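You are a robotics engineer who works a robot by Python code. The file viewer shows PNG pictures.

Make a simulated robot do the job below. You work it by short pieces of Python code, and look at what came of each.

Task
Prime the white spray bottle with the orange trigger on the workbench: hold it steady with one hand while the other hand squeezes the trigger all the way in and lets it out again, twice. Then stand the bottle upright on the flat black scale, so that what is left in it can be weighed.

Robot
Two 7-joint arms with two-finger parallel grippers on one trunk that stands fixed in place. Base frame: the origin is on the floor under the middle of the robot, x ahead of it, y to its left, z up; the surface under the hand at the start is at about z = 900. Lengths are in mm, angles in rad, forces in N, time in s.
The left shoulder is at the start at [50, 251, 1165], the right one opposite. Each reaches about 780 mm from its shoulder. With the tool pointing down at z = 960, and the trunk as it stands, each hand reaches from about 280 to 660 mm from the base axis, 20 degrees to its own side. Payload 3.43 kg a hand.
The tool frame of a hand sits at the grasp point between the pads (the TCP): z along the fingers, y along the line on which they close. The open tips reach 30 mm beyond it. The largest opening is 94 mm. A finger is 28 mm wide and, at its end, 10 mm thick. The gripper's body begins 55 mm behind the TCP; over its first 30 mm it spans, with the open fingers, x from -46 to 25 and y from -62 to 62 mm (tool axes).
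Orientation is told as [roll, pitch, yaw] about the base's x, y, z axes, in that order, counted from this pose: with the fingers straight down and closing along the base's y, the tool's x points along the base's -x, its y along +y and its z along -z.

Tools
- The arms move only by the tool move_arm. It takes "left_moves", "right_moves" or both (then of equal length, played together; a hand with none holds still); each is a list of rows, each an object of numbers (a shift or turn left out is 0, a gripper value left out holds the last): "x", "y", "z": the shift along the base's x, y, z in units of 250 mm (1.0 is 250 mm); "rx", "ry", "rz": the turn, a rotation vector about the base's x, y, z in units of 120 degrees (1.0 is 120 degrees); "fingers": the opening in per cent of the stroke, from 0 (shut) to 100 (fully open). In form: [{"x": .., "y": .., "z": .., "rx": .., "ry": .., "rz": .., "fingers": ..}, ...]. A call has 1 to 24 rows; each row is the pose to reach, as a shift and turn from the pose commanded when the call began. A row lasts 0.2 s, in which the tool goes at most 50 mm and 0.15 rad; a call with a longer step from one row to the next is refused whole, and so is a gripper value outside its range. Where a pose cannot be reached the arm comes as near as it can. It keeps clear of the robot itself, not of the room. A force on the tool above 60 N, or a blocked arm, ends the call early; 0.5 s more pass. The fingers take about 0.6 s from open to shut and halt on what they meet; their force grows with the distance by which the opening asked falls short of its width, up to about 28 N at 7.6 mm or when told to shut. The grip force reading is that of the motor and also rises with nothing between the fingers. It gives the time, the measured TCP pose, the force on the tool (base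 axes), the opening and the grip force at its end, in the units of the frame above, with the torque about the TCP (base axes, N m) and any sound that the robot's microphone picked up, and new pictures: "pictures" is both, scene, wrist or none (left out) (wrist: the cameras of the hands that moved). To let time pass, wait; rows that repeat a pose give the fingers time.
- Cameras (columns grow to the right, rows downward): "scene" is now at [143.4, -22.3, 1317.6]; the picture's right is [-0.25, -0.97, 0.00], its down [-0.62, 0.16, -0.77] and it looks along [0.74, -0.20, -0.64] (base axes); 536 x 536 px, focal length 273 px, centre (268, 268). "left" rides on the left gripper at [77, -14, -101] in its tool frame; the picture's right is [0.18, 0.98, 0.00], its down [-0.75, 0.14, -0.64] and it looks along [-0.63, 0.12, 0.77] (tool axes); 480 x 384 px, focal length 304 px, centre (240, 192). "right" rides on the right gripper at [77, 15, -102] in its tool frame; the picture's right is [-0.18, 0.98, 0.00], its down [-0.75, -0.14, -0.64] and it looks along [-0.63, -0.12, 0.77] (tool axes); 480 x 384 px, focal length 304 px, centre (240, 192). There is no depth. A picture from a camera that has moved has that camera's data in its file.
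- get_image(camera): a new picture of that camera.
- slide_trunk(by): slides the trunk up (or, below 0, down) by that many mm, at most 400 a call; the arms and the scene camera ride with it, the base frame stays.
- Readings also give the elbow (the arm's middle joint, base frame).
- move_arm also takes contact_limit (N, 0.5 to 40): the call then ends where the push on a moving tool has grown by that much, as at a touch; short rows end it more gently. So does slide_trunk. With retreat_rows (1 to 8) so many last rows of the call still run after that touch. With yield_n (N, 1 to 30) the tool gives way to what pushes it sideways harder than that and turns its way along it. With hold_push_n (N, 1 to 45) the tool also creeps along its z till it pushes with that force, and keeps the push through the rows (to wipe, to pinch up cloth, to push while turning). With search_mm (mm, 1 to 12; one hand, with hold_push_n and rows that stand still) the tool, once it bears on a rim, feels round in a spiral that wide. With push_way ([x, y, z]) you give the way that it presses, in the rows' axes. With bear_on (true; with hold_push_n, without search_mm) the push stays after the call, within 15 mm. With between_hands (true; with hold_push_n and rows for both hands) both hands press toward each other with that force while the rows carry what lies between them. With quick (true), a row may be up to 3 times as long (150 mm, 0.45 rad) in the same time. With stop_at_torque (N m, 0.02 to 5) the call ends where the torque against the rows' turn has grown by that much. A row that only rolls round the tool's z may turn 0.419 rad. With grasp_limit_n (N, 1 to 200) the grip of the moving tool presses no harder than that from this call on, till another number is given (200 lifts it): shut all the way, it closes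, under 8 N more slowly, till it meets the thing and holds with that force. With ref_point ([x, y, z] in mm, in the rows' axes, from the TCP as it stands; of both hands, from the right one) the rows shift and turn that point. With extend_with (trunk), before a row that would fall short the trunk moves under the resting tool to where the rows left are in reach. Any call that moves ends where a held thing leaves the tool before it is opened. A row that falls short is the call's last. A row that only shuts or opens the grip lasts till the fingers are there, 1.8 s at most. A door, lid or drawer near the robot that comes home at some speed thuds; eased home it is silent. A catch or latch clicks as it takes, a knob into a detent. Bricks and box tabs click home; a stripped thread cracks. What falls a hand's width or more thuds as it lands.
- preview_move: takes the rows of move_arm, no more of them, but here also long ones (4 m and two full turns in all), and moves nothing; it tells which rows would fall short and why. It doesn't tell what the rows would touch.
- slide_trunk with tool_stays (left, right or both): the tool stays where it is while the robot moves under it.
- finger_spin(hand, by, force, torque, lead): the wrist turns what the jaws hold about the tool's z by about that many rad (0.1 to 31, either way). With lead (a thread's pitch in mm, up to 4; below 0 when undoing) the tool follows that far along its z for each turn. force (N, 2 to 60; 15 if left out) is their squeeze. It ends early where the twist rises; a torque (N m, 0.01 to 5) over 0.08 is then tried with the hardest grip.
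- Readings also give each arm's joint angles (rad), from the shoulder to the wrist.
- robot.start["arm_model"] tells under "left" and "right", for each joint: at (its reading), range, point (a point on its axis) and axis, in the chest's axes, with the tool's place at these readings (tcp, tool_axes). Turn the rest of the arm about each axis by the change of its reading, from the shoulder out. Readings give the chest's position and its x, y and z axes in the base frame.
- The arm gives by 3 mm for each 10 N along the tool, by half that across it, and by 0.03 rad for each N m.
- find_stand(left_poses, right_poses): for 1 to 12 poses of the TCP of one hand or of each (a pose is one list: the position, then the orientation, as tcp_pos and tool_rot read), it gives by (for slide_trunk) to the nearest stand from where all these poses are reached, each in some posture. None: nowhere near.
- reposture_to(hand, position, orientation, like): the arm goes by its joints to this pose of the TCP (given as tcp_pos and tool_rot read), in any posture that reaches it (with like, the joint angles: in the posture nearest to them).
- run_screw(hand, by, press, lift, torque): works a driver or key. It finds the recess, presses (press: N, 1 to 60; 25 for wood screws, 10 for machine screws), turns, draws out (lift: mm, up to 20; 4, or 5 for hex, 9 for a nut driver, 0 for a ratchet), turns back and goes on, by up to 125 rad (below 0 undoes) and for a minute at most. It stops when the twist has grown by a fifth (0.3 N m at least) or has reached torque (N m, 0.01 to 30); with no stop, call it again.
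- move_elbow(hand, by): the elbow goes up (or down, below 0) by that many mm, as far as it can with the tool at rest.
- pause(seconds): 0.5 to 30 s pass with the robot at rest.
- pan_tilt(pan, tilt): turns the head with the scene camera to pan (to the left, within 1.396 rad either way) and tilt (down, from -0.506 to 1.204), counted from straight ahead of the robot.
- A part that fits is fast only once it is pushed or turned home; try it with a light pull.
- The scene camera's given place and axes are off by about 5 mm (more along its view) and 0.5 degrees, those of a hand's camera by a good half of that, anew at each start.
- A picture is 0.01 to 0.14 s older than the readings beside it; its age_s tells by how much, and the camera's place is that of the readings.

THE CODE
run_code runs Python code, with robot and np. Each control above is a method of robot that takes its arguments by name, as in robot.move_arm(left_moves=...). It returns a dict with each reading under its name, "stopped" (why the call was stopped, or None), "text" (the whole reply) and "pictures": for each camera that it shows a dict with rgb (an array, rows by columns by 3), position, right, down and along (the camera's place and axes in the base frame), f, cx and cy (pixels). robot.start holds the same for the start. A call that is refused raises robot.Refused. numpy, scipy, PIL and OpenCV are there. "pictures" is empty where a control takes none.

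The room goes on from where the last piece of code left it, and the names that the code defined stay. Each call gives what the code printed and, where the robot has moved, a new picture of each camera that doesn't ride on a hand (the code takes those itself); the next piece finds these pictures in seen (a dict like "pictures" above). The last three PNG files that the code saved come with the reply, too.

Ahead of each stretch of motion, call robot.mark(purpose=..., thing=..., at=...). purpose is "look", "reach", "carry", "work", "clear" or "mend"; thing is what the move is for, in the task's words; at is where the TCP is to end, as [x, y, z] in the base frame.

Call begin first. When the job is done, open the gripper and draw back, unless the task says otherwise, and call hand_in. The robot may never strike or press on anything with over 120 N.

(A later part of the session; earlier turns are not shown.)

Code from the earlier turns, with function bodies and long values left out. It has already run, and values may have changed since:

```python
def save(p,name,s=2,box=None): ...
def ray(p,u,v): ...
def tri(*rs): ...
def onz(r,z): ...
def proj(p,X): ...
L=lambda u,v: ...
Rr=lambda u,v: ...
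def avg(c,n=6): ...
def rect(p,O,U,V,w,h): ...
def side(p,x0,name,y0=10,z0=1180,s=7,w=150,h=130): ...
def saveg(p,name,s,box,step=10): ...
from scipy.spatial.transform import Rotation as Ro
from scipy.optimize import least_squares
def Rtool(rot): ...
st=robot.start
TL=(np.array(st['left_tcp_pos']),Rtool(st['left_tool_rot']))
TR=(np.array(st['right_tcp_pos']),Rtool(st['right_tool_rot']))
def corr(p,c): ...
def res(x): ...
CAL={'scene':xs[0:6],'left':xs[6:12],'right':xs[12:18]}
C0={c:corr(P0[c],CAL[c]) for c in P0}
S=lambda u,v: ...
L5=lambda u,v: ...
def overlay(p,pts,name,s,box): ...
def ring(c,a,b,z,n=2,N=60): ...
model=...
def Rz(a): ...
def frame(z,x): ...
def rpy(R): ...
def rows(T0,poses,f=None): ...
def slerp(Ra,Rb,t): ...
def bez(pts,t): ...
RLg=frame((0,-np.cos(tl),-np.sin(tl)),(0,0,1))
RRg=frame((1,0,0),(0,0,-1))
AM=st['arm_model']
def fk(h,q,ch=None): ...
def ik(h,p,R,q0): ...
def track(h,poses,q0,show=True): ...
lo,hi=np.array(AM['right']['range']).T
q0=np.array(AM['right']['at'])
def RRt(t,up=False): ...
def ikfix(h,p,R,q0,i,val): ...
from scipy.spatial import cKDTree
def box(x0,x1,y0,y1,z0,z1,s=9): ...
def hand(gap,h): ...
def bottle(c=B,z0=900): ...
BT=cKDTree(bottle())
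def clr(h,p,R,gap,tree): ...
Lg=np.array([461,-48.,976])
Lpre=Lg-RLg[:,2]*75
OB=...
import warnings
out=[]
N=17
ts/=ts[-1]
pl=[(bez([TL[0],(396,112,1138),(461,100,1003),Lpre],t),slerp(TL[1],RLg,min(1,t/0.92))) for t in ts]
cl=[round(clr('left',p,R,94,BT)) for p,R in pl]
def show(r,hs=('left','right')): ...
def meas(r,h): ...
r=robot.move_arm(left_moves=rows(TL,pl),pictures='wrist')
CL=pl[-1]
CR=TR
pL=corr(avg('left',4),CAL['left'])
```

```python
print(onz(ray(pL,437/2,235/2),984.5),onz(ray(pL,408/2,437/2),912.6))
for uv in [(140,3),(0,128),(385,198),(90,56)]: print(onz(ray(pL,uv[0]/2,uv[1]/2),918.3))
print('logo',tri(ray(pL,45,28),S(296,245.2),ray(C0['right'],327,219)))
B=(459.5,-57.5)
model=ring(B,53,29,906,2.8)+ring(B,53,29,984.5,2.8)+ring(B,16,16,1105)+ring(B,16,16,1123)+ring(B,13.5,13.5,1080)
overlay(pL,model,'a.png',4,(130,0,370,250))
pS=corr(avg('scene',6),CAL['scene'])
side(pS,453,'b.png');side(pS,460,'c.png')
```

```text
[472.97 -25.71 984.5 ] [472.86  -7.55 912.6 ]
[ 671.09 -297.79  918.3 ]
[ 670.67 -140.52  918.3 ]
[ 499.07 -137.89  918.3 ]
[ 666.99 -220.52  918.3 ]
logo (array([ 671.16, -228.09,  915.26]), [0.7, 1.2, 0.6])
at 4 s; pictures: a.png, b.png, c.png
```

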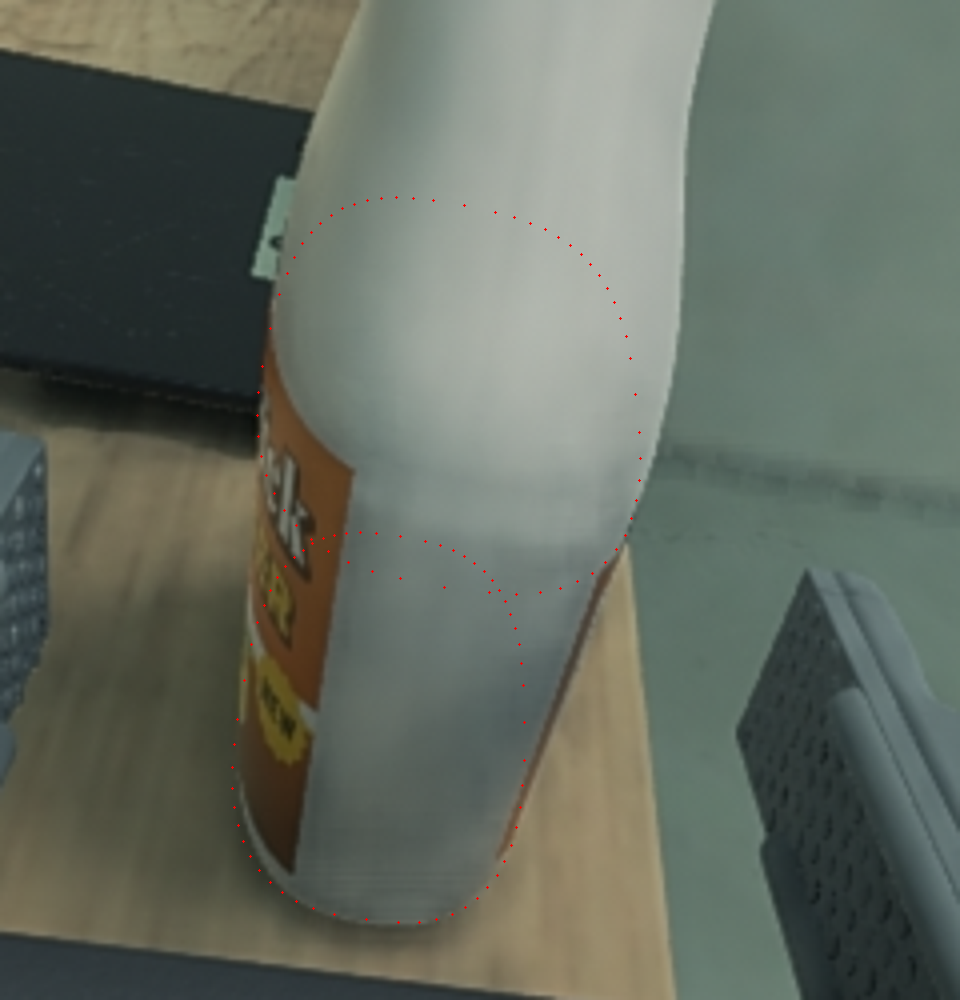

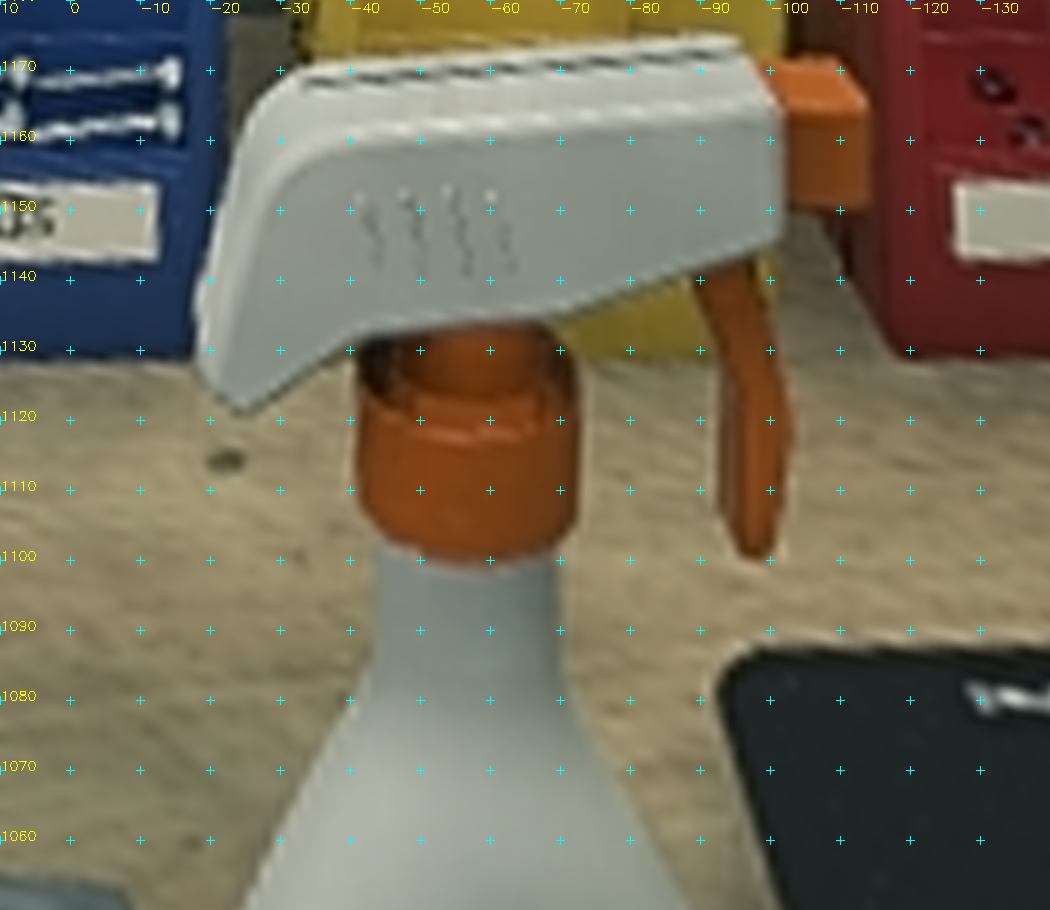

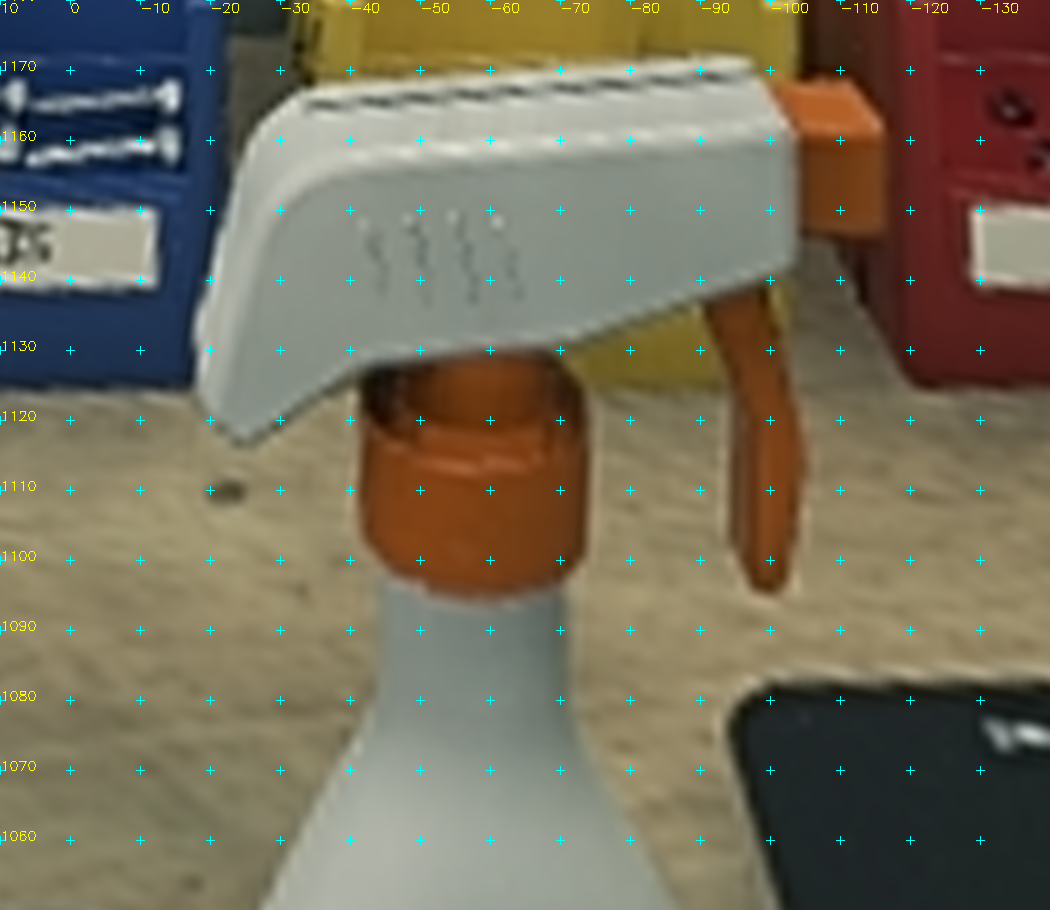

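```python
Lg=np.array([459.3,-48.,975])
robot.mark(purpose='reach',thing='white spray bottle',at=Lg.tolist())
ps=[(CL[0]+(Lg-CL[0])*t,RLg) for t in (0.2,0.48,0.75,0.93,1,1,1,1)]
r=robot.move_arm(left_moves=rows(CL,ps,[100,100,100,92,80,70,62,0]),pictures='wrist');show(r,['left'])
CL=ps[-1]
pL=corr(avg('left',3),CAL['left']);overlay(pL,model,'a.png',2,(0,0,480,384))
pS=corr(avg('scene',6),CAL['scene']);side(pS,453,'b.png')
r=robot.get_image(camera='scene');print(r['text'])
```

```text
t 7.1 stopped None
left pos [460.8, -47.7, 975.9] F [0.0, -0.2, 0.2] T [-0.1, 0.01, 0.01] gap 60.2 grip 28.1 q [1.061, 0.48, -1.36, 1.517, -0.679, 0.578, -1.41] elb [293.3, 369.2, 1036.8]
left_mean force : [-0.63, -0.49, 0.06]
right_mean force : [0.15, 0.04, 0.13]
left joints allow a turn about the tool's z of : [1.92, -5.585]
taken
at 7 s; pictures: scene, a.png, b.png
```

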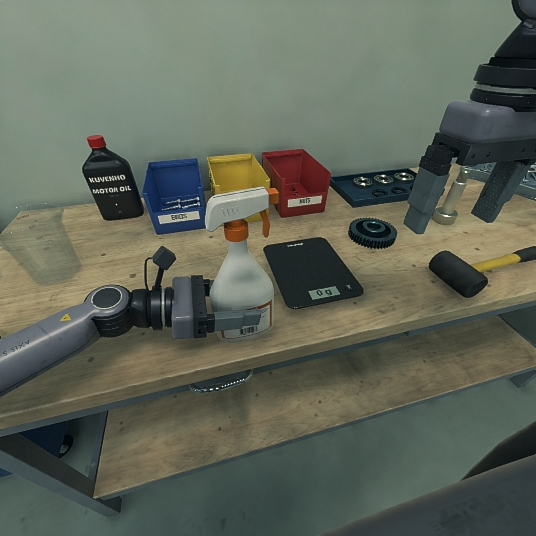

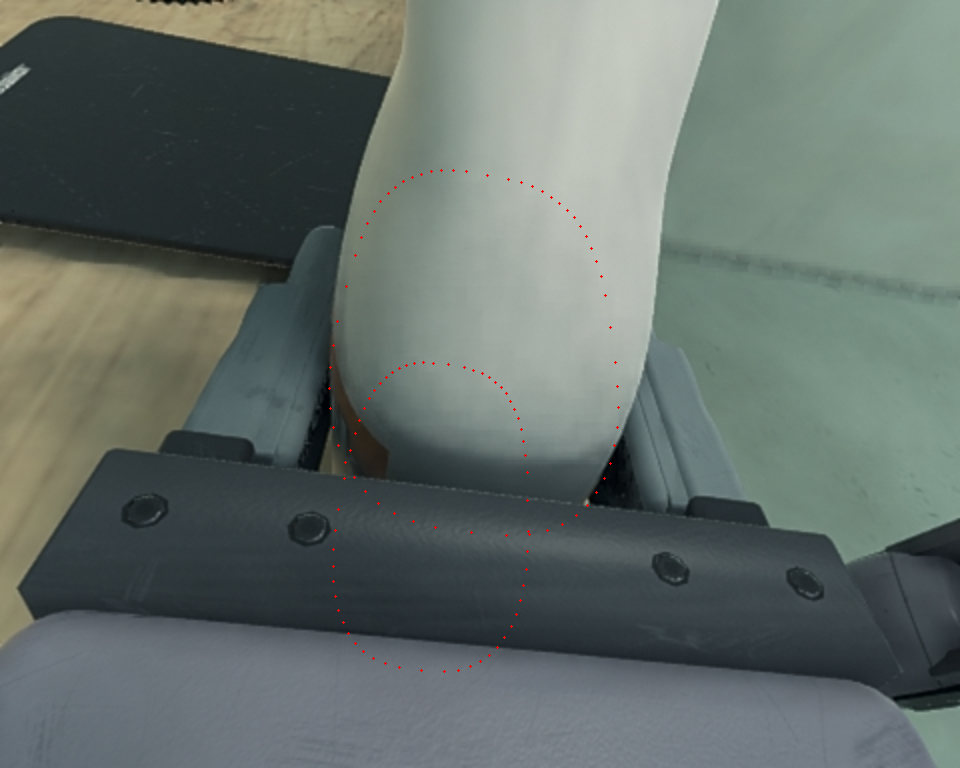

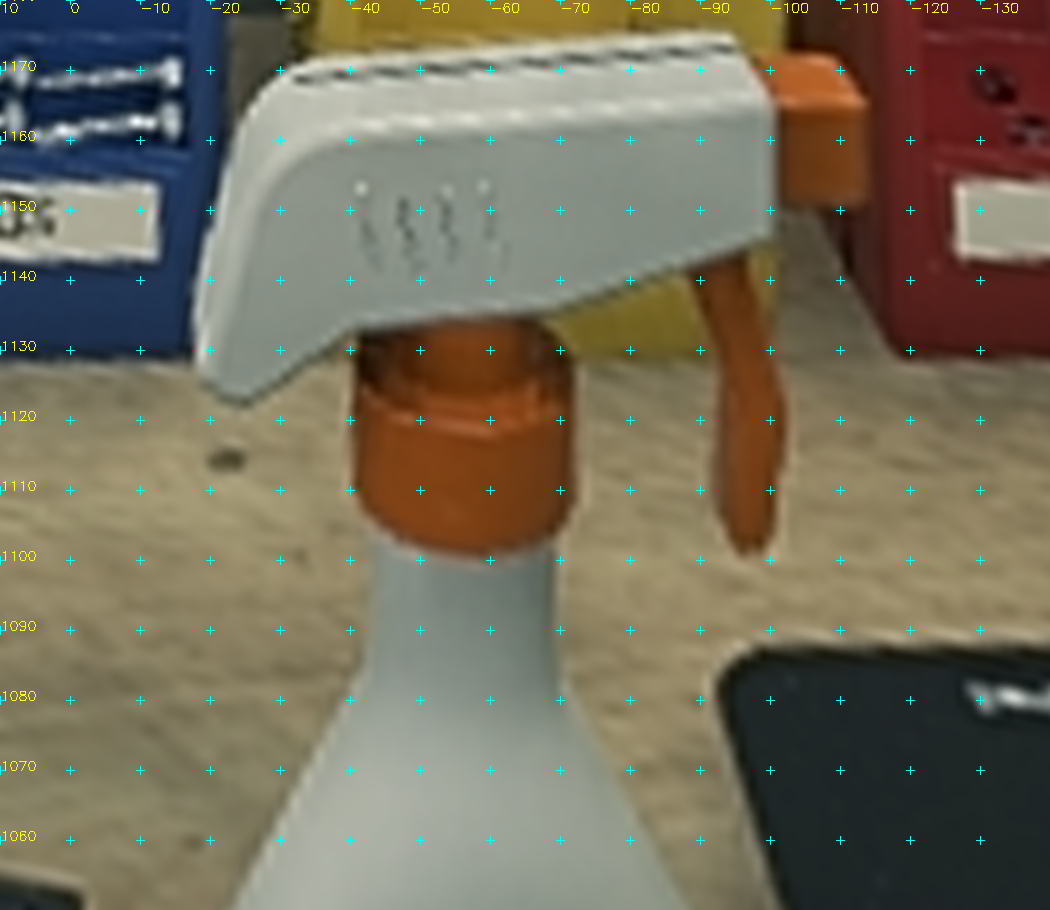

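```python
B=(460.8,-57)
OB=cKDTree(np.vstack([bottle(B),hand(60,'left')@RLg.T+Lg,box(400,700,-700,100,890,900,15),box(415,550,-580,-480,900,965,15)]))
Rg=np.array([456,-72.,1098])
for w,yaw,t,v in [((222,-105,1098),-27,2,0.28),((222,-105,1092),-25,0,0.3),((220,-105,1090),-24,0,0.33)]:
    R=Rz(yaw)@RRt(t);w=np.array(w,float);p=w+190*R[:,2]
    q,e=ikfix('right',p,R,np.array([0.33,0.1,-0.99,2.41,2.25,1.45,-2.46]),1,v)
    Ps=[fk('right',q0+(q-q0)*k) for k in np.linspace(0,1,16)]
    print(p,q,e,[round(clr('right',a,b,94,OB)) for a,b,_ in Ps]);print(np.round([a for a,_,_ in Ps[::3]]).tolist(),np.round([c[3] for _,_,c in Ps[::3]]).tolist())
    print(robot.find_stand(right_poses=[[*map(float,p),*map(float,rpy(R))]])['text'],rpy(R),np.abs(Rtool(rpy(R))-R).max())
    p2=[(bez([p,(395,-110,1096),(385,-68,1098),(425,-72,1098)],k),slerp(R,RRg,min(1,k/0.8))) for k in np.linspace(0.1,1,10)]
    print([round(clr('right',a,b,80,OB)) for a,b in p2])
    track('right',p2,q)
```

```text
[ 391.19 -191.21 1091.37] [ 0.43  0.28 -0.95  2.45  2.09  1.85 -2.37] 3.302502567802904e-13 [149, 149, 148, 144, 140, 124, 101, 85, 67, 54, 47, 47, 54, 61, 50, 41]
[[379.0, -320.0, 1165.0], [438.0, -324.0, 1118.0], [480.0, -310.0, 1115.0], [487.0, -293.0, 1126.0], [457.0, -260.0, 1117.0], [391.0, -191.0, 1091.0]] [[135.0, -475.0, 1346.0], [87.0, -535.0, 1252.0], [69.0, -548.0, 1134.0], [87.0, -510.0, 1021.0], [131.0, -429.0, 940.0], [183.0, -319.0, 908.0]]
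by: 0.0 [ 0.   -1.54 -0.47] 1.2836953722228372e-16
[32, 16, 19, 14, 12, 14, 15, 16, 12, 8]
[ 392. -168. 1093.] [ 0.45  0.24 -1.    2.43  2.09  1.83 -2.37] e 0.0 elb [ 188. -306.  907.] wr [ 218.  -92. 1098.] 241
[ 392. -147. 1094.] [ 0.46  0.21 -1.03  2.41  2.1   1.81 -2.37] e 0.0 elb [ 191. -296.  907.] wr [ 214.  -82. 1099.] 246
[ 393. -129. 1095.] [ 0.47  0.18 -1.06  2.4   2.12  1.78 -2.36] e 0.0 elb [ 193. -289.  907.] wr [ 211.  -74. 1099.] 249
[ 393. -113. 1096.] [ 0.48  0.17 -1.08  2.39  2.15  1.75 -2.36] e 0.0 elb [ 195. -284.  907.] wr [ 208.  -69. 1099.] 251
[ 395. -100. 1096.] [ 0.48  0.16 -1.09  2.39  2.18  1.71 -2.35] e 0.0 elb [ 197. -283.  908.] wr [ 207.  -66. 1099.] 252
[ 397.  -89. 1097.] [ 0.49  0.17 -1.09  2.39  2.22  1.67 -2.34] e 0.0 elb [ 198. -284.  909.] wr [ 208.  -67. 1099.] 253
[ 401.  -81. 1097.] [ 0.5   0.18 -1.08  2.39  2.28  1.62 -2.33] e 0.0 elb [ 200. -289.  911.] wr [ 211.  -69. 1098.] 252
[ 406.  -75. 1098.] [ 0.51  0.21 -1.06  2.39  2.34  1.57 -2.32] e 0.0 elb [ 202. -296.  913.] wr [ 216.  -75. 1098.] 252
[ 414.  -72. 1098.] [ 0.52  0.2  -1.05  2.36  2.36  1.55 -2.31] e 0.0 elb [ 205. -295.  915.] wr [ 224.  -72. 1098.] 259
[ 425.  -72. 1098.] [ 0.53  0.2  -1.03  2.34  2.38  1.53 -2.3 ] e 0.0 elb [ 209. -296.  917.] wr [ 235.  -72. 1098.] 267
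[ 394.2 -185.3 1092. ] [ 0.43  0.3  -0.97  2.44  2.09  1.8  -2.34] 2.471458162616219e-13 [149, 149, 149, 145, 141, 124, 98, 82, 65, 50, 43, 43, 50, 56, 44, 35]
[[379.0, -320.0, 1165.0], [437.0, -325.0, 1116.0], [479.0, -310.0, 1110.0], [487.0, -289.0, 1119.0], [459.0, -253.0, 1114.0], [394.0, -185.0, 1092.0]] [[135.0, -475.0, 1346.0], [87.0, -535.0, 1253.0], [69.0, -548.0, 1137.0], [86.0, -512.0, 1024.0], [130.0, -432.0, 942.0], [182.0, -324.0, 908.0]]
by: 0.0 [-0.44 -1.57  0.  ] 4.440892098500626e-16
[27, 15, 20, 13, 12, 14, 16, 16, 12, 8]
[ 394. -164. 1093.] [ 0.45  0.26 -1.01  2.43  2.1   1.79 -2.34] e 0.0 elb [ 186. -312.  907.] wr [ 218.  -93. 1093.] 242
[ 394. -144. 1094.] [ 0.46  0.23 -1.04  2.41  2.11  1.77 -2.35] e 0.0 elb [ 189. -302.  907.] wr [ 214.  -83. 1094.] 246
[ 394. -127. 1095.] [ 0.47  0.2  -1.06  2.4   2.12  1.75 -2.35] e 0.0 elb [ 192. -294.  907.] wr [ 211.  -76. 1095.] 249
[ 394. -112. 1096.] [ 0.47  0.18 -1.08  2.4   2.15  1.72 -2.35] e 0.0 elb [ 194. -289.  907.] wr [ 208.  -71. 1096.] 251
[ 395.  -99. 1096.] [ 0.48  0.18 -1.09  2.39  2.18  1.69 -2.34] e 0.0 elb [ 196. -286.  908.] wr [ 207.  -68. 1096.] 252
[ 397.  -88. 1097.] [ 0.49  0.18 -1.09  2.39  2.23  1.66 -2.34] e 0.0 elb [ 198. -287.  909.] wr [ 208.  -68. 1097.] 252
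[ 401.  -80. 1097.] [ 0.5   0.19 -1.08  2.39  2.28  1.62 -2.33] e 0.0 elb [ 199. -290.  911.] wr [ 211.  -70. 1097.] 252
[ 407.  -75. 1098.] [ 0.5   0.21 -1.06  2.39  2.34  1.57 -2.32] e 0.0 elb [ 201. -296.  913.] wr [ 217.  -75. 1098.] 252
[ 414.  -72. 1098.] [ 0.52  0.2  -1.05  2.36  2.36  1.55 -2.31] e 0.0 elb [ 205. -294.  915.] wr [ 224.  -72. 1098.] 259
[ 425.  -72. 1098.] [ 0.53  0.2  -1.03  2.34  2.38  1.53 -2.3 ] e 0.0 elb [ 208. -295.  917.] wr [ 235.  -72. 1098.] 267
[ 393.57 -182.28 1090.  ] [ 0.47  0.33 -1.01  2.45  2.12  1.83 -2.3 ] 1.0312212438781363e-11 [149, 149, 149, 145, 141, 126, 100, 84, 66, 52, 45, 44, 51, 54, 42, 34]
[[379.0, -320.0, 1165.0], [437.0, -324.0, 1117.0], [479.0, -310.0, 1112.0], [488.0, -289.0, 1120.0], [460.0, -251.0, 1113.0], [394.0, -182.0, 1090.0]] [[135.0, -475.0, 1346.0], [87.0, -534.0, 1255.0], [70.0, -549.0, 1140.0], [88.0, -514.0, 1029.0], [135.0, -438.0, 949.0], [189.0, -332.0, 915.0]]
by: 0.0 [-0.42 -1.57  0.  ] 3.885780586188048e-16
[25, 16, 21, 13, 13, 14, 16, 16, 12, 8]
[ 394. -162. 1092.] [ 0.48  0.29 -1.04  2.43  2.12  1.82 -2.31] e 0.0 elb [ 194. -320.  914.] wr [ 216.  -93. 1092.] 241
[ 394. -143. 1093.] [ 0.5   0.25 -1.07  2.42  2.13  1.8  -2.32] e 0.0 elb [ 198. -309.  913.] wr [ 213.  -84. 1093.] 245
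[ 393. -126. 1094.] [ 0.5   0.23 -1.09  2.41  2.15  1.78 -2.32] e 0.0 elb [ 201. -301.  913.] wr [ 210.  -77. 1094.] 248
[ 394. -111. 1095.] [ 0.51  0.21 -1.11  2.4   2.17  1.76 -2.32] e 0.0 elb [ 203. -296.  914.] wr [ 208.  -72. 1095.] 250
[ 395.  -99. 1096.] [ 0.52  0.2  -1.12  2.39  2.21  1.73 -2.31] e 0.0 elb [ 205. -293.  914.] wr [ 207.  -69. 1096.] 251
[ 397.  -88. 1097.] [ 0.53  0.2  -1.12  2.39  2.25  1.69 -2.31] e 0.0 elb [ 207. -293.  915.] wr [ 208.  -68. 1097.] 252
[ 401.  -80. 1097.] [ 0.53  0.21 -1.11  2.39  2.3   1.65 -2.3 ] e 0.0 elb [ 208. -296.  917.] wr [ 211.  -70. 1097.] 252
[ 407.  -75. 1098.] [ 0.54  0.23 -1.09  2.39  2.36  1.6  -2.29] e 0.0 elb [ 210. -302.  919.] wr [ 217.  -75. 1098.] 252
[ 414.  -72. 1098.] [ 0.55  0.22 -1.08  2.36  2.37  1.58 -2.28] e 0.0 elb [ 213. -300.  921.] wr [ 224.  -72. 1098.] 259
[ 425.  -72. 1098.] [ 0.57  0.22 -1.06  2.34  2.4   1.56 -2.27] e 0.0 elb [ 217. -301.  923.] wr [ 235.  -72. 1098.] 267
at 7 s; pictures: scene
```

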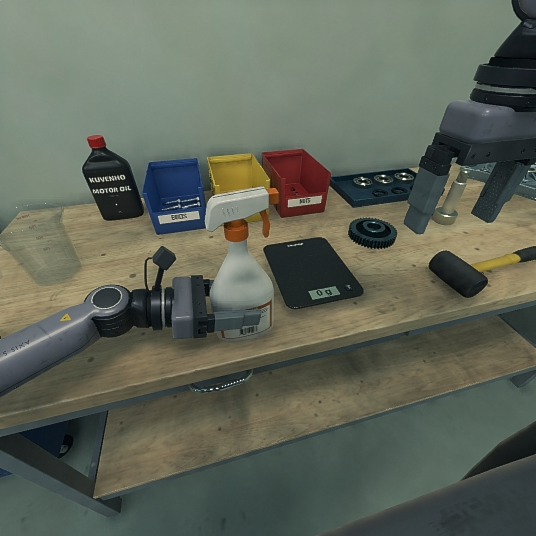

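```python
R=Rz(-27)@RRt(2);w=np.array([218,-100,1096.]);p=w+190*R[:,2]
q,e=ikfix('right',p,R,np.array([0.33,0.1,-0.99,2.41,2.25,1.45,-2.46]),1,0.27)
c=min(clr('right',*fk('right',q0+(q-q0)*k)[:2],94,OB) for k in np.linspace(0,1,30));print(p,q,c)
assert c>35 and e<1
robot.mark(purpose='reach',thing='orange trigger',at=Rg.tolist())
r=robot.reposture_to(hand='right',position=p.tolist(),orientation=rpy(R).tolist(),like=q.tolist());show(r)
CR=(p,R);print(meas(r,'right'),r['chest position'])
pR=corr(avg('right',4),CAL['right']);pR1=pR
model=ring(B,53,30,984.5,2.8)+ring(B,16,16,1105)+ring(B,16,16,1123)+ring(B,13.5,13.5,1080)
overlay(pR,model,'a.png',2,(0,0,480,384))
```

```text
[ 387.19 -186.21 1089.37] [ 0.44  0.27 -0.98  2.45  2.07  1.86 -2.37] 40.048755103549915
Traceback (most recent call last):
  File "code18", line 7, in <module>
    r=robot.reposture_to(hand='right',position=p.tolist(),orientation=rpy(R).tolist(),like=q.tolist());show(r)
Refused: it found no way there; nothing moved
at 7 s; pictures: scene
```

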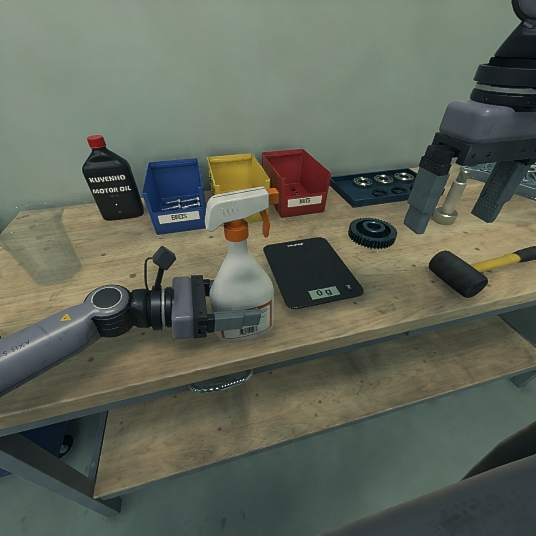

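```python
Ps=[fk('right',q0+(q-q0)*k)[:2] for k in np.linspace(0,1,23)[1:]]
print(robot.preview_move(right_moves=rows(TR,Ps+[((400,-73,1098),RRg),(Rg,RRg)]))['text'])
print(robot.preview_move(right_moves=rows(TR,Ps))['text'])
for w in [(218,-100,1096),(230,-100,1096),(245,-100,1096),(245,-130,1080),(260,-150,1080)]:
    for yaw in (-27,-15):
        R=Rz(yaw)@RRt(2);p=np.array(w)+190*R[:,2]
        print(w,yaw,robot.find_stand(right_poses=[[*map(float,p),*map(float,rpy(R))]])['text'],robot.preview_move(right_moves=rows(TR,[(p,R)]))['text'][30:230])
print([m for m in dir(robot) if not m.startswith('_')])
```

```text
every row is in reach
every row is in reach
(218, -100, 1096) -27 by: 0.0 ow 1 (row 1: joint 4 at its end (1 is at the shoulder); short by 66.0 mm and 0.698 rad; another posture of the arm reaches the last pose; with extend_with the robot looks for a place from which the ro
(218, -100, 1096) -15 by: 0.0 ow 1 (row 1: joint 4 at its end (1 is at the shoulder); short by 79.0 mm and 0.646 rad; another posture of the arm reaches the last pose; with extend_with the robot looks for a place from which the ro
(230, -100, 1096) -27 by: 0.0 ow 1 (row 1: joint 4 at its end (1 is at the shoulder); short by 60.0 mm and 0.628 rad; another posture of the arm reaches the last pose; with extend_with the robot looks for a place from which the ro
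(230, -100, 1096) -15 by: 0.0 ow 1 (row 1: joint 4 at its end (1 is at the shoulder); short by 72.0 mm and 0.593 rad; another posture of the arm reaches the last pose; with extend_with the robot looks for a place from which the ro
(245, -100, 1096) -27 by: 0.0 ow 1 (row 1: joint 1, 2, 4, 6 at its end (1 is at the shoulder); short by 27.0 mm and 0.262 rad; another posture of the arm reaches the last pose; with extend_with the robot looks for a place from whi
(245, -100, 1096) -15 by: 0.0 ow 1 (row 1: joint 1, 2, 4 at its end (1 is at the shoulder); short by 31.0 mm and 0.244 rad; another posture of the arm reaches the last pose; with extend_with the robot looks for a place from which 
(245, -130, 1080) -27 by: 0.0 ow 1 (row 1: joint 4 at its end (1 is at the shoulder); short by 55.0 mm and 0.628 rad; another posture of the arm reaches the last pose; with extend_with the robot looks for a place from which the ro
(245, -130, 1080) -15 by: 0.0 ow 1 (row 1: joint 4 at its end (1 is at the shoulder); short by 62.0 mm and 0.559 rad; another posture of the arm reaches the last pose; with extend_with the robot looks for a place from which the ro
(260, -150, 1080) -27 by: 0.0 ow 1 (row 1: joint 4 at its end (1 is at the shoulder); short by 44.0 mm and 0.541 rad; another posture of the arm reaches the last pose; with extend_with the robot looks for a place from which the ro
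(260, -150, 1080) -15 by: 0.0 ow 1 (row 1: joint 4 at its end (1 is at the shoulder); short by 49.0 mm and 0.471 rad; another posture of the arm reaches the last pose; with extend_with the robot looks for a place from which the ro
['Refused', 'start']
at 7 s; pictures: scene
```

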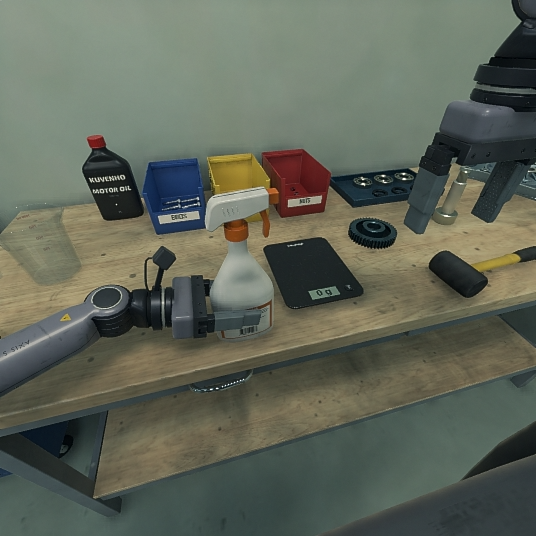

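```python
def stats(Ps,T0):
    A=[T0]+list(Ps)
    d=[np.linalg.norm(np.array(b[0])-a[0]) for a,b in zip(A,A[1:])];an=[Ro.from_matrix(b[1]@a[1].T).magnitude() for a,b in zip(A,A[1:])]
    return round(sum(d)),round(sum(an),2),round(max(d)),round(max(an),3)
print(stats(Ps,TR))
track('right',Ps,q0)
for a,b in Ps[::2]: print(np.round(a),b[:,2],b[:,0])
```

```text
(298, 3.28, 27, 0.191)
[ 393. -324. 1150.] [-0.37  2.13  0.65  1.88  2.19 -1.44  0.51] e 0.0 elb [ 126. -498. 1317.] wr [ 374. -351. 1337.] 378
[ 407. -326. 1137.] [-0.39  2.    0.66  1.9   2.14 -1.32  0.4 ] e 0.0 elb [ 117. -517. 1286.] wr [ 368. -377. 1316.] 372
[ 420. -327. 1127.] [-0.41  1.89  0.66  1.93  2.1  -1.19  0.28] e 0.0 elb [ 107. -531. 1256.] wr [ 361. -399. 1292.] 366
[ 434. -326. 1119.] [-0.44  1.79  0.66  1.96  2.07 -1.05  0.16] e 0.0 elb [  97. -540. 1228.] wr [ 355. -416. 1266.] 360
[ 446. -324. 1114.] [-0.48  1.7   0.66  1.99  2.06 -0.89  0.03] e 0.0 elb [  87. -546. 1203.] wr [ 348. -428. 1239.] 354
[ 457. -321. 1110.] [-0.52  1.63  0.64  2.01  2.07 -0.71 -0.11] e 0.0 elb [  79. -548. 1184.] wr [ 343. -434. 1211.] 347
[ 467. -317. 1109.] [-0.56  1.58  0.61  2.04  2.11 -0.51 -0.28] e 0.0 elb [  73. -549. 1171.] wr [ 337. -435. 1183.] 341
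[ 475. -314. 1110.] [-0.6   1.57  0.56  2.07  2.26 -0.29 -0.54] e 0.0 elb [  70. -550. 1165.] wr [ 333. -431. 1156.] 334
[ 482. -310. 1111.] [-0.03  1.43 -0.01  2.09  2.12 -0.17 -0.57] e 0.0 elb [  69. -547. 1125.] wr [ 329. -421. 1130.] 328
[ 486. -306. 1114.] [ 0.    1.35 -0.09  2.12  2.05 -0.   -0.63] e 0.0 elb [  71. -542. 1100.] wr [ 325. -407. 1107.] 321
[ 489. -302. 1116.] [ 0.06  1.3  -0.21  2.15  2.06  0.18 -0.76] e 0.0 elb [  75. -538. 1084.] wr [ 322. -388. 1086.] 314
[ 489. -297. 1119.] [ 0.11  1.22 -0.31  2.18  2.09  0.35 -0.92] e 0.0 elb [  82. -530. 1062.] wr [ 319. -366. 1069.] 307
[ 487. -292. 1120.] [ 0.15  1.13 -0.38  2.2   2.11  0.51 -1.08] e 0.0 elb [  89. -518. 1038.] wr [ 316. -341. 1056.] 301
[ 484. -287. 1121.] [ 0.18  1.03 -0.44  2.23  2.12  0.66 -1.24] e 0.0 elb [  97. -503. 1013.] wr [ 311. -313. 1046.] 294
[ 478. -280. 1121.] [ 0.21  0.93 -0.5   2.26  2.12  0.8  -1.39] e 0.0 elb [ 106. -485.  988.] wr [ 306. -284. 1040.] 287
[ 471. -272. 1119.] [ 0.23  0.82 -0.55  2.28  2.11  0.94 -1.54] e 0.0 elb [ 114. -463.  965.] wr [ 300. -254. 1039.] 280
[ 462. -262. 1116.] [ 0.25  0.71 -0.6   2.31  2.1   1.07 -1.7 ] e 0.0 elb [ 123. -438.  944.] wr [ 291. -224. 1041.] 273
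[ 451. -251. 1112.] [ 0.26  0.6  -0.65  2.34  2.09  1.2  -1.84] e 0.0 elb [ 131. -410.  926.] wr [ 281. -195. 1047.] 266
[ 438. -237. 1107.] [ 0.27  0.49 -0.7   2.37  2.07  1.33 -1.99] e 0.0 elb [ 138. -380.  912.] wr [ 269. -168. 1056.] 259
[ 423. -222. 1101.] [ 0.28  0.38 -0.75  2.39  2.05  1.46 -2.15] e 0.0 elb [ 143. -349.  900.] wr [ 254. -142. 1068.] 251
[ 406. -205. 1095.] [ 0.29  0.27 -0.81  2.42  2.02  1.58 -2.3 ] e 0.0 elb [ 146. -317.  891.] wr [ 237. -119. 1081.] 244
[ 387. -186. 1089.] [ 0.29  0.16 -0.88  2.45  1.99  1.7  -2.45] e 0.0 elb [ 147. -285.  886.] wr [ 218. -100. 1096.] 237
[ 393. -324. 1150.] [ 0.1   0.14 -0.99] [-0.99 -0.07 -0.11]
[ 420. -327. 1127.] [ 0.31  0.38 -0.87] [-0.91 -0.15 -0.39]
[ 446. -324. 1114.] [ 0.51  0.55 -0.66] [-0.72 -0.14 -0.68]
[ 467. -317. 1109.] [ 0.68  0.62 -0.39] [-0.46 -0.05 -0.89]
[ 482. -310. 1111.] [ 0.81  0.58 -0.1 ] [-0.16  0.05 -0.99]
[ 489. -302. 1116.] [0.88 0.45 0.16] [ 0.12  0.11 -0.99]
[ 487. -292. 1120.] [0.91 0.25 0.34] [ 0.32  0.12 -0.94]
[ 478. -280. 1121.] [0.91 0.02 0.42] [ 0.42  0.08 -0.9 ]
[ 462. -262. 1116.] [ 0.9  -0.2   0.39] [ 0.41  0.03 -0.91]
[ 438. -237. 1107.] [ 0.89 -0.37  0.27] [ 0.29  0.01 -0.96]
[ 406. -205. 1095.] [ 0.89 -0.45  0.07] [ 0.09  0.02 -1.  ]
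at 7 s; pictures: none, as the robot has not moved
```

```python
import time
m=AM['right'];AX=np.array(m['axis']);PT=np.array(m['point']);AT=np.array(m['at']);TA=np.array(m['tool_axes']).T;TC=np.array(m['tcp'])
KK=[np.array([[0,-a[2],a[1]],[a[2],0,-a[0]],[-a[1],a[0],0]]) for a in AX/np.linalg.norm(AX,axis=1)[:,None]];K2=[k@k for k in KK]
CH=np.array([-1.,-0.9,1164.7]);I3=np.eye(3)
def fkj(q):
    Rm=I3;t=np.zeros(3);ps=np.zeros((7,3));ax=np.zeros((7,3))
    for i in range(7):
        ps[i]=Rm@PT[i]+t;ax[i]=Rm@AX[i];a=q[i]-AT[i]
        Ri=I3+np.sin(a)*KK[i]+(1-np.cos(a))*K2[i];t=t+Rm@(PT[i]-Ri@PT[i]);Rm=Rm@Ri
    p=Rm@TC+t
    return p+CH,Rm@TA,np.vstack([np.cross(ax,p-ps).T,200*ax.T])
def trk(Ps,q):
    Q=[]
    for p,R in Ps:
        for _ in range(2):
            a,b,J=fkj(q);E=R@b.T
            e=np.r_[p-a,100*(E[2,1]-E[1,2]),100*(E[0,2]-E[2,0]),100*(E[1,0]-E[0,1])]
            q=q+J.T@np.linalg.solve(J@J.T+4*np.eye(6),e)
        Q.append(q)
    return np.array(Q)
Rpre=np.array([400,-72,1098.]);N=24
tt=np.arange(1,N+1)/N
from math import comb
Bm=np.array([[comb(4,k)*t**k*(1-t)**(4-k) for k in range(5)] for t in tt])
rvE=Ro.from_matrix(RRg@TR[1].T).as_rotvec()
def mk(x):
    p=Bm@np.vstack([TR[0],x[:9].reshape(3,3)*100,Rpre]);rv=Bm@np.vstack([np.zeros(3),x[9:].reshape(3,3),rvE])
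    return p,Ro.from_rotvec(rv).as_matrix()@TR[1]
ref=Ps+[(bez([Ps[-1][0],(390,-110,1096),Rpre],k),slerp(Ps[-1][1],RRg,k)) for k in (0.25,0.5,0.75,1)]
idx=np.round(np.linspace(0,len(ref)-1,N)).astype(int)
rp=np.array([ref[i][0] for i in idx]);rr=np.array([Ro.from_matrix(ref[i][1]@TR[1].T).as_rotvec() for i in idx])
xp=np.linalg.lstsq(Bm[:,1:4],rp-np.outer(Bm[:,0],TR[0])-np.outer(Bm[:,4],Rpre),rcond=None)[0]
xr=np.linalg.lstsq(Bm[:,1:4],rr-np.outer(Bm[:,4],rvE),rcond=None)[0]
HP=np.vstack([box(-14,14,40,51,30,30,14),box(-14,14,60,60,5,5,14),box(-14,14,-51,-40,30,30,14)])
def cost(x):
    p,R=mk(x);Q=trk(zip(p,R),q0)
    dp=np.diff(np.vstack([TR[0],p]),axis=0);RR=np.concatenate([TR[1][None],R])
    dr=Ro.from_matrix(RR[1:]@RR[:-1].transpose(0,2,1)).as_rotvec()
    c=np.array([OB.query(HP@b.T+a)[0].min() for a,b in zip(p[10:],R[10:])])
    dq=np.diff(np.vstack([q0,Q]),axis=0)
    return np.r_[dp.ravel(),130*dr.ravel(),40*dq.ravel(),5*np.maximum(0,np.linspace(50,17,len(c))-c),500*np.maximum(0,Q[:,3]-2.43),300*np.maximum(0,np.abs(Q[:,5])-1.7)]
t0=time.time()
so=least_squares(cost,np.r_[xp.ravel()/100,xr.ravel()],diff_step=1e-4,max_nfev=40);print(time.time()-t0)
p_,R_=mk(so.x);PR=list(zip(p_,R_));print(stats(PR,TR))
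track('right',PR,q0);print([round(clr('right',a,b,80,OB)) for a,b in PR])
for a,b in PR[::2]: print(b[:,2],b[:,0])
print(robot.preview_move(right_moves=rows(TR,PR))['text'])
print(robot.preview_move(right_moves=rows(TR,PR[1:]+[(Rg,RRg)]))['text'])
```

```text
2.6779747009277344
(409, 3.61, 35, 0.221)
[ 388. -320. 1145.] [-0.41  2.15  0.66  1.85  2.23 -1.47  0.48] e 0.0 elb [ 132. -494. 1318.] wr [ 381. -348. 1333.] 384
[ 401. -321. 1132.] [-0.43  2.03  0.67  1.87  2.2  -1.35  0.36] e 0.0 elb [ 123. -513. 1289.] wr [ 376. -375. 1312.] 379
[ 416. -322. 1123.] [-0.45  1.91  0.68  1.91  2.15 -1.21  0.24] e 0.0 elb [ 111. -528. 1258.] wr [ 367. -398. 1290.] 371
[ 431. -322. 1117.] [-0.47  1.79  0.68  1.96  2.09 -1.05  0.13] e 0.0 elb [  97. -540. 1226.] wr [ 355. -415. 1264.] 360
[ 445. -321. 1114.] [-0.49  1.68  0.67  2.01  2.03 -0.86  0.03] e 0.0 elb [  83. -547. 1196.] wr [ 343. -426. 1235.] 349
[ 459. -320. 1113.] [-0.52  1.59  0.65  2.05  1.99 -0.63 -0.09] e 0.0 elb [  72. -549. 1172.] wr [ 333. -431. 1203.] 338
[ 471. -318. 1114.] [-0.56  1.54  0.59  2.09  1.99 -0.37 -0.22] e 0.0 elb [  65. -550. 1159.] wr [ 327. -429. 1170.] 329
[ 480. -315. 1115.] [-0.39  1.54  0.31  2.11  2.23 -0.08 -0.58] e 0.0 elb [  66. -550. 1156.] wr [ 323. -420. 1138.] 323
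[ 487. -312. 1117.] [-0.57  1.65  0.33  2.13  1.78  0.29 -0.19] e 0.0 elb [  80. -548. 1179.] wr [ 322. -406. 1109.] 318
[ 490. -307. 1118.] [-0.73  1.77  0.36  2.15  1.91  0.63 -0.35] e 0.0 elb [ 106. -543. 1200.] wr [ 321. -388. 1085.] 314
[ 491. -302. 1119.] [-0.89  1.87  0.41  2.17  2.01  0.91 -0.47] e 0.0 elb [ 135. -534. 1211.] wr [ 320. -366. 1067.] 310
[ 488. -295. 1120.] [-1.01  1.96  0.47  2.19  2.11  1.14 -0.59] e 0.0 elb [ 161. -524. 1214.] wr [ 316. -341. 1053.] 303
[ 483. -287. 1119.] [-1.11  2.04  0.53  2.23  2.21  1.35 -0.7 ] e 0.0 elb [ 186. -512. 1214.] wr [ 310. -314. 1045.] 294
[ 475. -278. 1118.] [-1.15  2.15  0.55  2.28  2.33  1.56 -0.79] e 0.0 elb [ 213. -495. 1219.] wr [ 301. -285. 1041.] 282
[ 464. -268. 1116.] [-1.15  2.31  0.53  2.32  2.5   1.79 -0.82] e 0.0 elb [ 245. -466. 1233.] wr [ 289. -255. 1042.] 270
[ 452. -255. 1112.] [-1.15  2.46  0.55  2.37  2.7   1.99 -0.81] e 0.0 elb [ 273. -431. 1246.] wr [ 277. -223. 1046.] 259
[ 439. -241. 1109.] [-1.15  2.47  0.64  2.43  2.85  2.01 -0.87] e 15.3 elb [ 275. -428. 1248.] wr [ 265. -205. 1064.] 243
[ 425. -225. 1105.] [-1.15  2.45  0.66  2.49  2.86  2.01 -0.92] e 35.6 elb [ 272. -433. 1247.] wr [ 250. -205. 1071.] 227
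[ 412. -206. 1101.] [-1.15  2.46  0.65  2.51  2.86  2.01 -0.93] e 57.9 elb [ 274. -429. 1248.] wr [ 241. -204. 1071.] 219
[ 401. -185. 1097.] [-1.15  2.52  0.62  2.51  2.86  2.01 -0.91] e 78.9 elb [ 282. -417. 1251.] wr [ 238. -199. 1066.] 219
[ 393. -162. 1094.] [-1.15  2.57  0.62  2.51  2.86  2.   -0.9 ] e 94.5 elb [ 289. -404. 1254.] wr [ 235. -194. 1064.] 219
[ 389. -135. 1093.] [-1.15  2.57  0.66  2.51  2.86  1.89 -0.91] e 101.9 elb [ 290. -404. 1254.] wr [ 236. -188. 1070.] 219
[ 391. -105. 1094.] [-1.15  2.57  0.72  2.51  2.86  1.76 -0.94] e 96.6 elb [ 290. -403. 1255.] wr [ 238. -181. 1079.] 219
[ 400.  -72. 1098.] [-1.15  2.57  0.8   2.51  2.86  1.61 -0.99] e 77.2 elb [ 290. -402. 1257.] wr [ 239. -170. 1093.] 219
[153, 153, 152, 149, 147, 140, 122, 100, 87, 72, 58, 49, 44, 44, 49, 55, 62, 59, 49, 37, 27, 19, 14, 21]
[ 0.04  0.15 -0.99] [-0.99 -0.1  -0.06]
[ 0.26  0.4  -0.88] [-0.92 -0.19 -0.35]
[ 0.54  0.55 -0.63] [-0.7  -0.13 -0.71]
[ 0.76  0.58 -0.29] [-0.36 -0.   -0.93]
[0.87 0.5  0.04] [-0.01  0.1  -0.99]
[0.9  0.34 0.28] [ 0.24  0.13 -0.96]
[0.91 0.14 0.39] [ 0.38  0.1  -0.92]
[ 0.92 -0.07  0.39] [ 0.39  0.05 -0.92]
[ 0.92 -0.26  0.29] [ 0.3   0.01 -0.95]
[ 0.91 -0.39  0.14] [ 0.16  0.01 -0.99]
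[ 0.92 -0.4  -0.  ] [ 0.01  0.02 -1.  ]
[ 0.98 -0.21 -0.06] [-0.05  0.02 -1.  ]
every row is in reach
every row is in reach
at 7 s; pictures: scene
```

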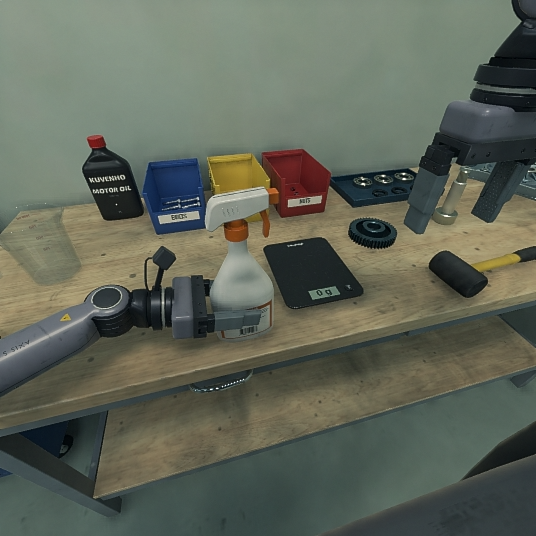

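```python
from scipy.interpolate import CubicSpline
def spl(keys,n=200):
    T0=keys[0];p=np.array([k[0] for k in keys],float);rv=np.array([Ro.from_matrix(k[1]@T0[1].T).as_rotvec() for k in keys])
    s=np.r_[0,np.cumsum(np.hypot(np.linalg.norm(np.diff(p,axis=0),axis=1),150*np.linalg.norm(np.diff(rv,axis=0),axis=1)))]
    u=np.linspace(0,s[-1],n);c=CubicSpline(s,np.c_[p,rv],bc_type='natural')(u)
    return [(k[:3],Ro.from_rotvec(k[3:]).as_matrix()@T0[1]) for k in c]
def resamp(D,dmm=32,drad=0.14,n=None):
    w=[max(np.linalg.norm(b[0]-a[0])/dmm,Ro.from_matrix(b[1]@a[1].T).magnitude()/drad) for a,b in zip(D,D[1:])]
    s=np.r_[0,np.cumsum(w)];n=n or int(np.ceil(s[-1]));out=[]
    for u in np.linspace(0,s[-1],n+1)[1:]:
        i=min(np.searchsorted(s,u),len(D)-1);f=(u-s[i-1])/(s[i]-s[i-1])
        out.append((D[i-1][0]+(D[i][0]-D[i-1][0])*f,slerp(D[i-1][1],D[i][1],f)))
    return out
def W(w,yaw,t):
    R=Rz(yaw)@RRt(t);return (np.array(w,float)+190*R[:,2],R)
cands={}
for name,keys in {
 'a':[W((270,-290,1090),0,-5),W((225,-125,1088),-20,-3)],
 'b':[W((270,-290,1060),0,-14),W((225,-125,1075),-18,-7)],
 'c':[W((285,-360,1120),18,3),W((260,-250,1055),0,-14),W((220,-125,1075),-16,-7)],
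 'd':[W((300,-400,1130),28,5),W((270,-265,1045),0,-18),W((220,-125,1072),-16,-8)],
 'e':[W((280,-400,1120),30,3),W((250,-265,1035),3,-20),W((215,-125,1065),-12,-10)],
 'f':[W((320,-420,1130),32,5),W((295,-265,1035),-3,-23),W((225,-125,1072),-20,-8)],
 }.items():
    D=spl([TR]+keys+[(Rpre,RRg)]);Pk=resamp(D,n=23);cands[name]=D
    print(name,stats(Pk,TR),'mindist',round(min(np.linalg.norm(a-190*b[:,2]-[49,-252,1164.7]) for a,b in Pk)),'clr',round(min(clr('right',a,b,80,OB) for a,b in D[100::3])),trk(D[::4],q0)[-1],robot.preview_move(right_moves=rows(TR,Pk+[(Rg,RRg)]))['text'][:170])
```

```text
a (368, 2.44, 27, 0.119) mindist 220 clr 12 [-1.4   2.9   1.15  2.4   0.09 -2.14  2.02] every row is in reach
b (365, 2.58, 29, 0.125) mindist 229 clr 11 [ 0.08 -0.1  -0.83  2.4  -0.97 -1.18  0.48] every row is in reach
c (366, 2.68, 29, 0.125) mindist 228 clr 13 [ 0.03 -0.15 -0.81  2.4  -0.98 -1.12  0.44] every row is in reach
d (366, 2.96, 32, 0.139) mindist 231 clr 13 [-0.39 -0.57 -0.71  2.4  -0.88 -0.64 -0.02] right hand would fall short: row 19 (row 19: the arm would meet the robot's body; short by 9.0 mm and 0.035 rad; another posture of the arm reaches the last pose; with ex
e (335, 2.92, 31, 0.136) mindist 228 clr 14 [-0.64 -0.79 -0.73  2.4  -0.58 -0.42 -0.47] every row is in reach
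f (397, 3.29, 35, 0.151) mindist 236 clr 14 [ 0.45  0.17 -1.04  2.4   2.28  1.56 -2.37] every row is in reach
at 7 s; pictures: scene
```

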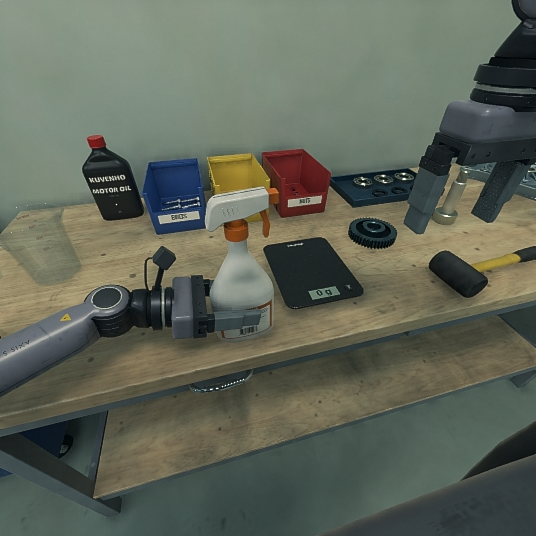

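```python
keys=[W((295,-335,1125),10,3),W((270,-250,1057),-4,-14),W((222,-122,1080),-20,-5)]
D=spl([TR]+keys+[(Rpre-[4,0,0],RRg)]);Pk=resamp(D,n=22)
txt=robot.preview_move(right_moves=rows(TR,Pk+[(Rg,RRg)]))['text'];print(stats(Pk,TR),txt)
print([(np.round(a).tolist(),round(clr('right',a,b,84,OB))) for a,b in Pk])
assert txt.startswith('every')
n1=16
assert min(clr('right',a,b,94,OB) for a,b in Pk[:n1])>45
robot.mark(purpose='reach',thing='orange trigger',at=Rg.tolist())
r=robot.move_arm(right_moves=rows(TR,Pk[:n1],[100]*6+[84]*(n1-6)),pictures='wrist');show(r)
CR=Pk[n1-1];print(CR,meas(r,'right'),r['chest position'])
pR=corr(avg('right',4),CAL['right']);pR1=pR
model=ring(B,53,30,984.5,2.8)+ring(B,16,16,1105)+ring(B,16,16,1123)+ring(B,13.5,13.5,1080)
overlay(pR,model,'a.png',2,(0,0,480,384))
```

```text
(392, 2.69, 30, 0.131) right hand would fall short: row 16, 17, 18, 19, 20, 21, 22, 23 (row 16: joint 1, 6 at its end (1 is at the shoulder); short by 4.0 mm and 0.017 rad; another posture of the arm reaches the last pose; with extend_with the robot looks for a place from which the rows are in reach)
[([392.0, -320.0, 1161.0], 149), ([405.0, -322.0, 1157.0], 147), ([418.0, -323.0, 1153.0], 146), ([430.0, -324.0, 1149.0], 146), ([442.0, -325.0, 1144.0], 146), ([453.0, -325.0, 1140.0], 147), ([463.0, -325.0, 1136.0], 146), ([472.0, -323.0, 1132.0], 145), ([478.0, -320.0, 1128.0], 142), ([482.0, -316.0, 1123.0], 130), ([484.0, -310.0, 1119.0], 110), ([482.0, -302.0, 1115.0], 94), ([476.0, -292.0, 1111.0], 80), ([467.0, -279.0, 1107.0], 67), ([453.0, -262.0, 1103.0], 58), ([434.0, -239.0, 1099.0], 60), ([416.0, -216.0, 1098.0], 56), ([401.0, -190.0, 1097.0], 40), ([393.0, -161.0, 1096.0], 23), ([391.0, -131.0, 1097.0], 23), ([393.0, -101.0, 1097.0], 16), ([396.0, -72.0, 1098.0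], 24)]
Traceback (most recent call last):
  File "code23", line 6, in <module>
    assert txt.startswith('every')
           ~~~~~~~~~~~~~~^^^^^^^^^
AssertionError
at 7 s; pictures: scene
```

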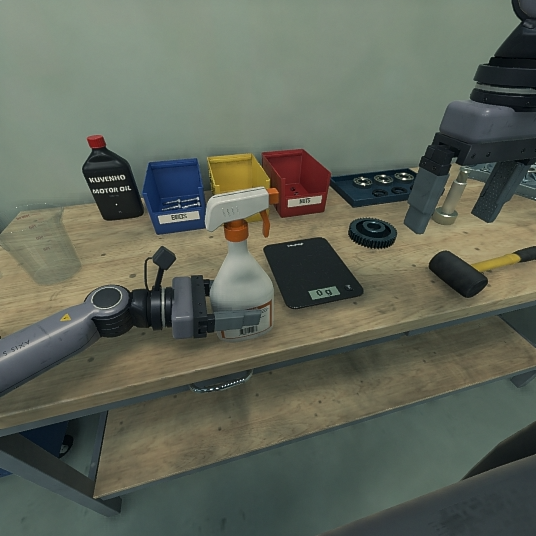

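```python
t0=time.time()
for x1 in (250,265,280):
  for y1,yaw1 in ((-335,12),(-360,20),(-390,28)):
    s=''
    for x2,z2 in ((245,1040),(255,1052),(265,1052)):
        keys=[W((x1,y1,1115),yaw1,2),W((x2,-250,z2),-3,-16),W((218,-122,1078),-18,-6)]
        D=spl([TR]+keys+[(Rpre-[4,0,0],RRg)]);Pk=resamp(D,n=22)
        txt=robot.preview_move(right_moves=rows(TR,Pk+[(Rg,RRg)]))['text']
        s+=' | %d %s'%(min(np.linalg.norm(a-190*b[:,2]-[49,-252,1164.7]) for a,b in Pk),'OK' if txt.startswith('every') else txt[txt.find('('):][:42])
    print(x1,y1,stats(Pk,TR),s)
print(time.time()-t0)
```

```text
250 -335 (333, 2.71, 30, 0.133)  | 222 OK | 223 OK | 223 OK
250 -360 (331, 2.86, 32, 0.14)  | 227 OK | 228 OK | 230 OK
250 -390 (337, 3.01, 34, 0.147)  | 227 OK | 228 OK | 230 OK
265 -335 (342, 2.72, 30, 0.132)  | 225 OK | 227 OK | 229 OK
265 -360 (334, 2.86, 32, 0.14)  | 226 OK | 228 OK | 229 OK
265 -390 (336, 3.01, 34, 0.147)  | 226 OK | 227 OK | 230 OK
280 -335 (361, 2.71, 30, 0.132)  | 223 (row 16: joint 1, 4, 6 at its end (1 is at | 225 (row 17: joint 1, 4, 6 at its end (1 is at | 229 OK
280 -360 (347, 2.86, 32, 0.14)  | 224 OK | 227 OK | 229 OK
280 -390 (342, 3.02, 34, 0.147)  | 226 OK | 227 OK | 229 OK
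14.834393501281738
at 7 s; pictures: scene
```

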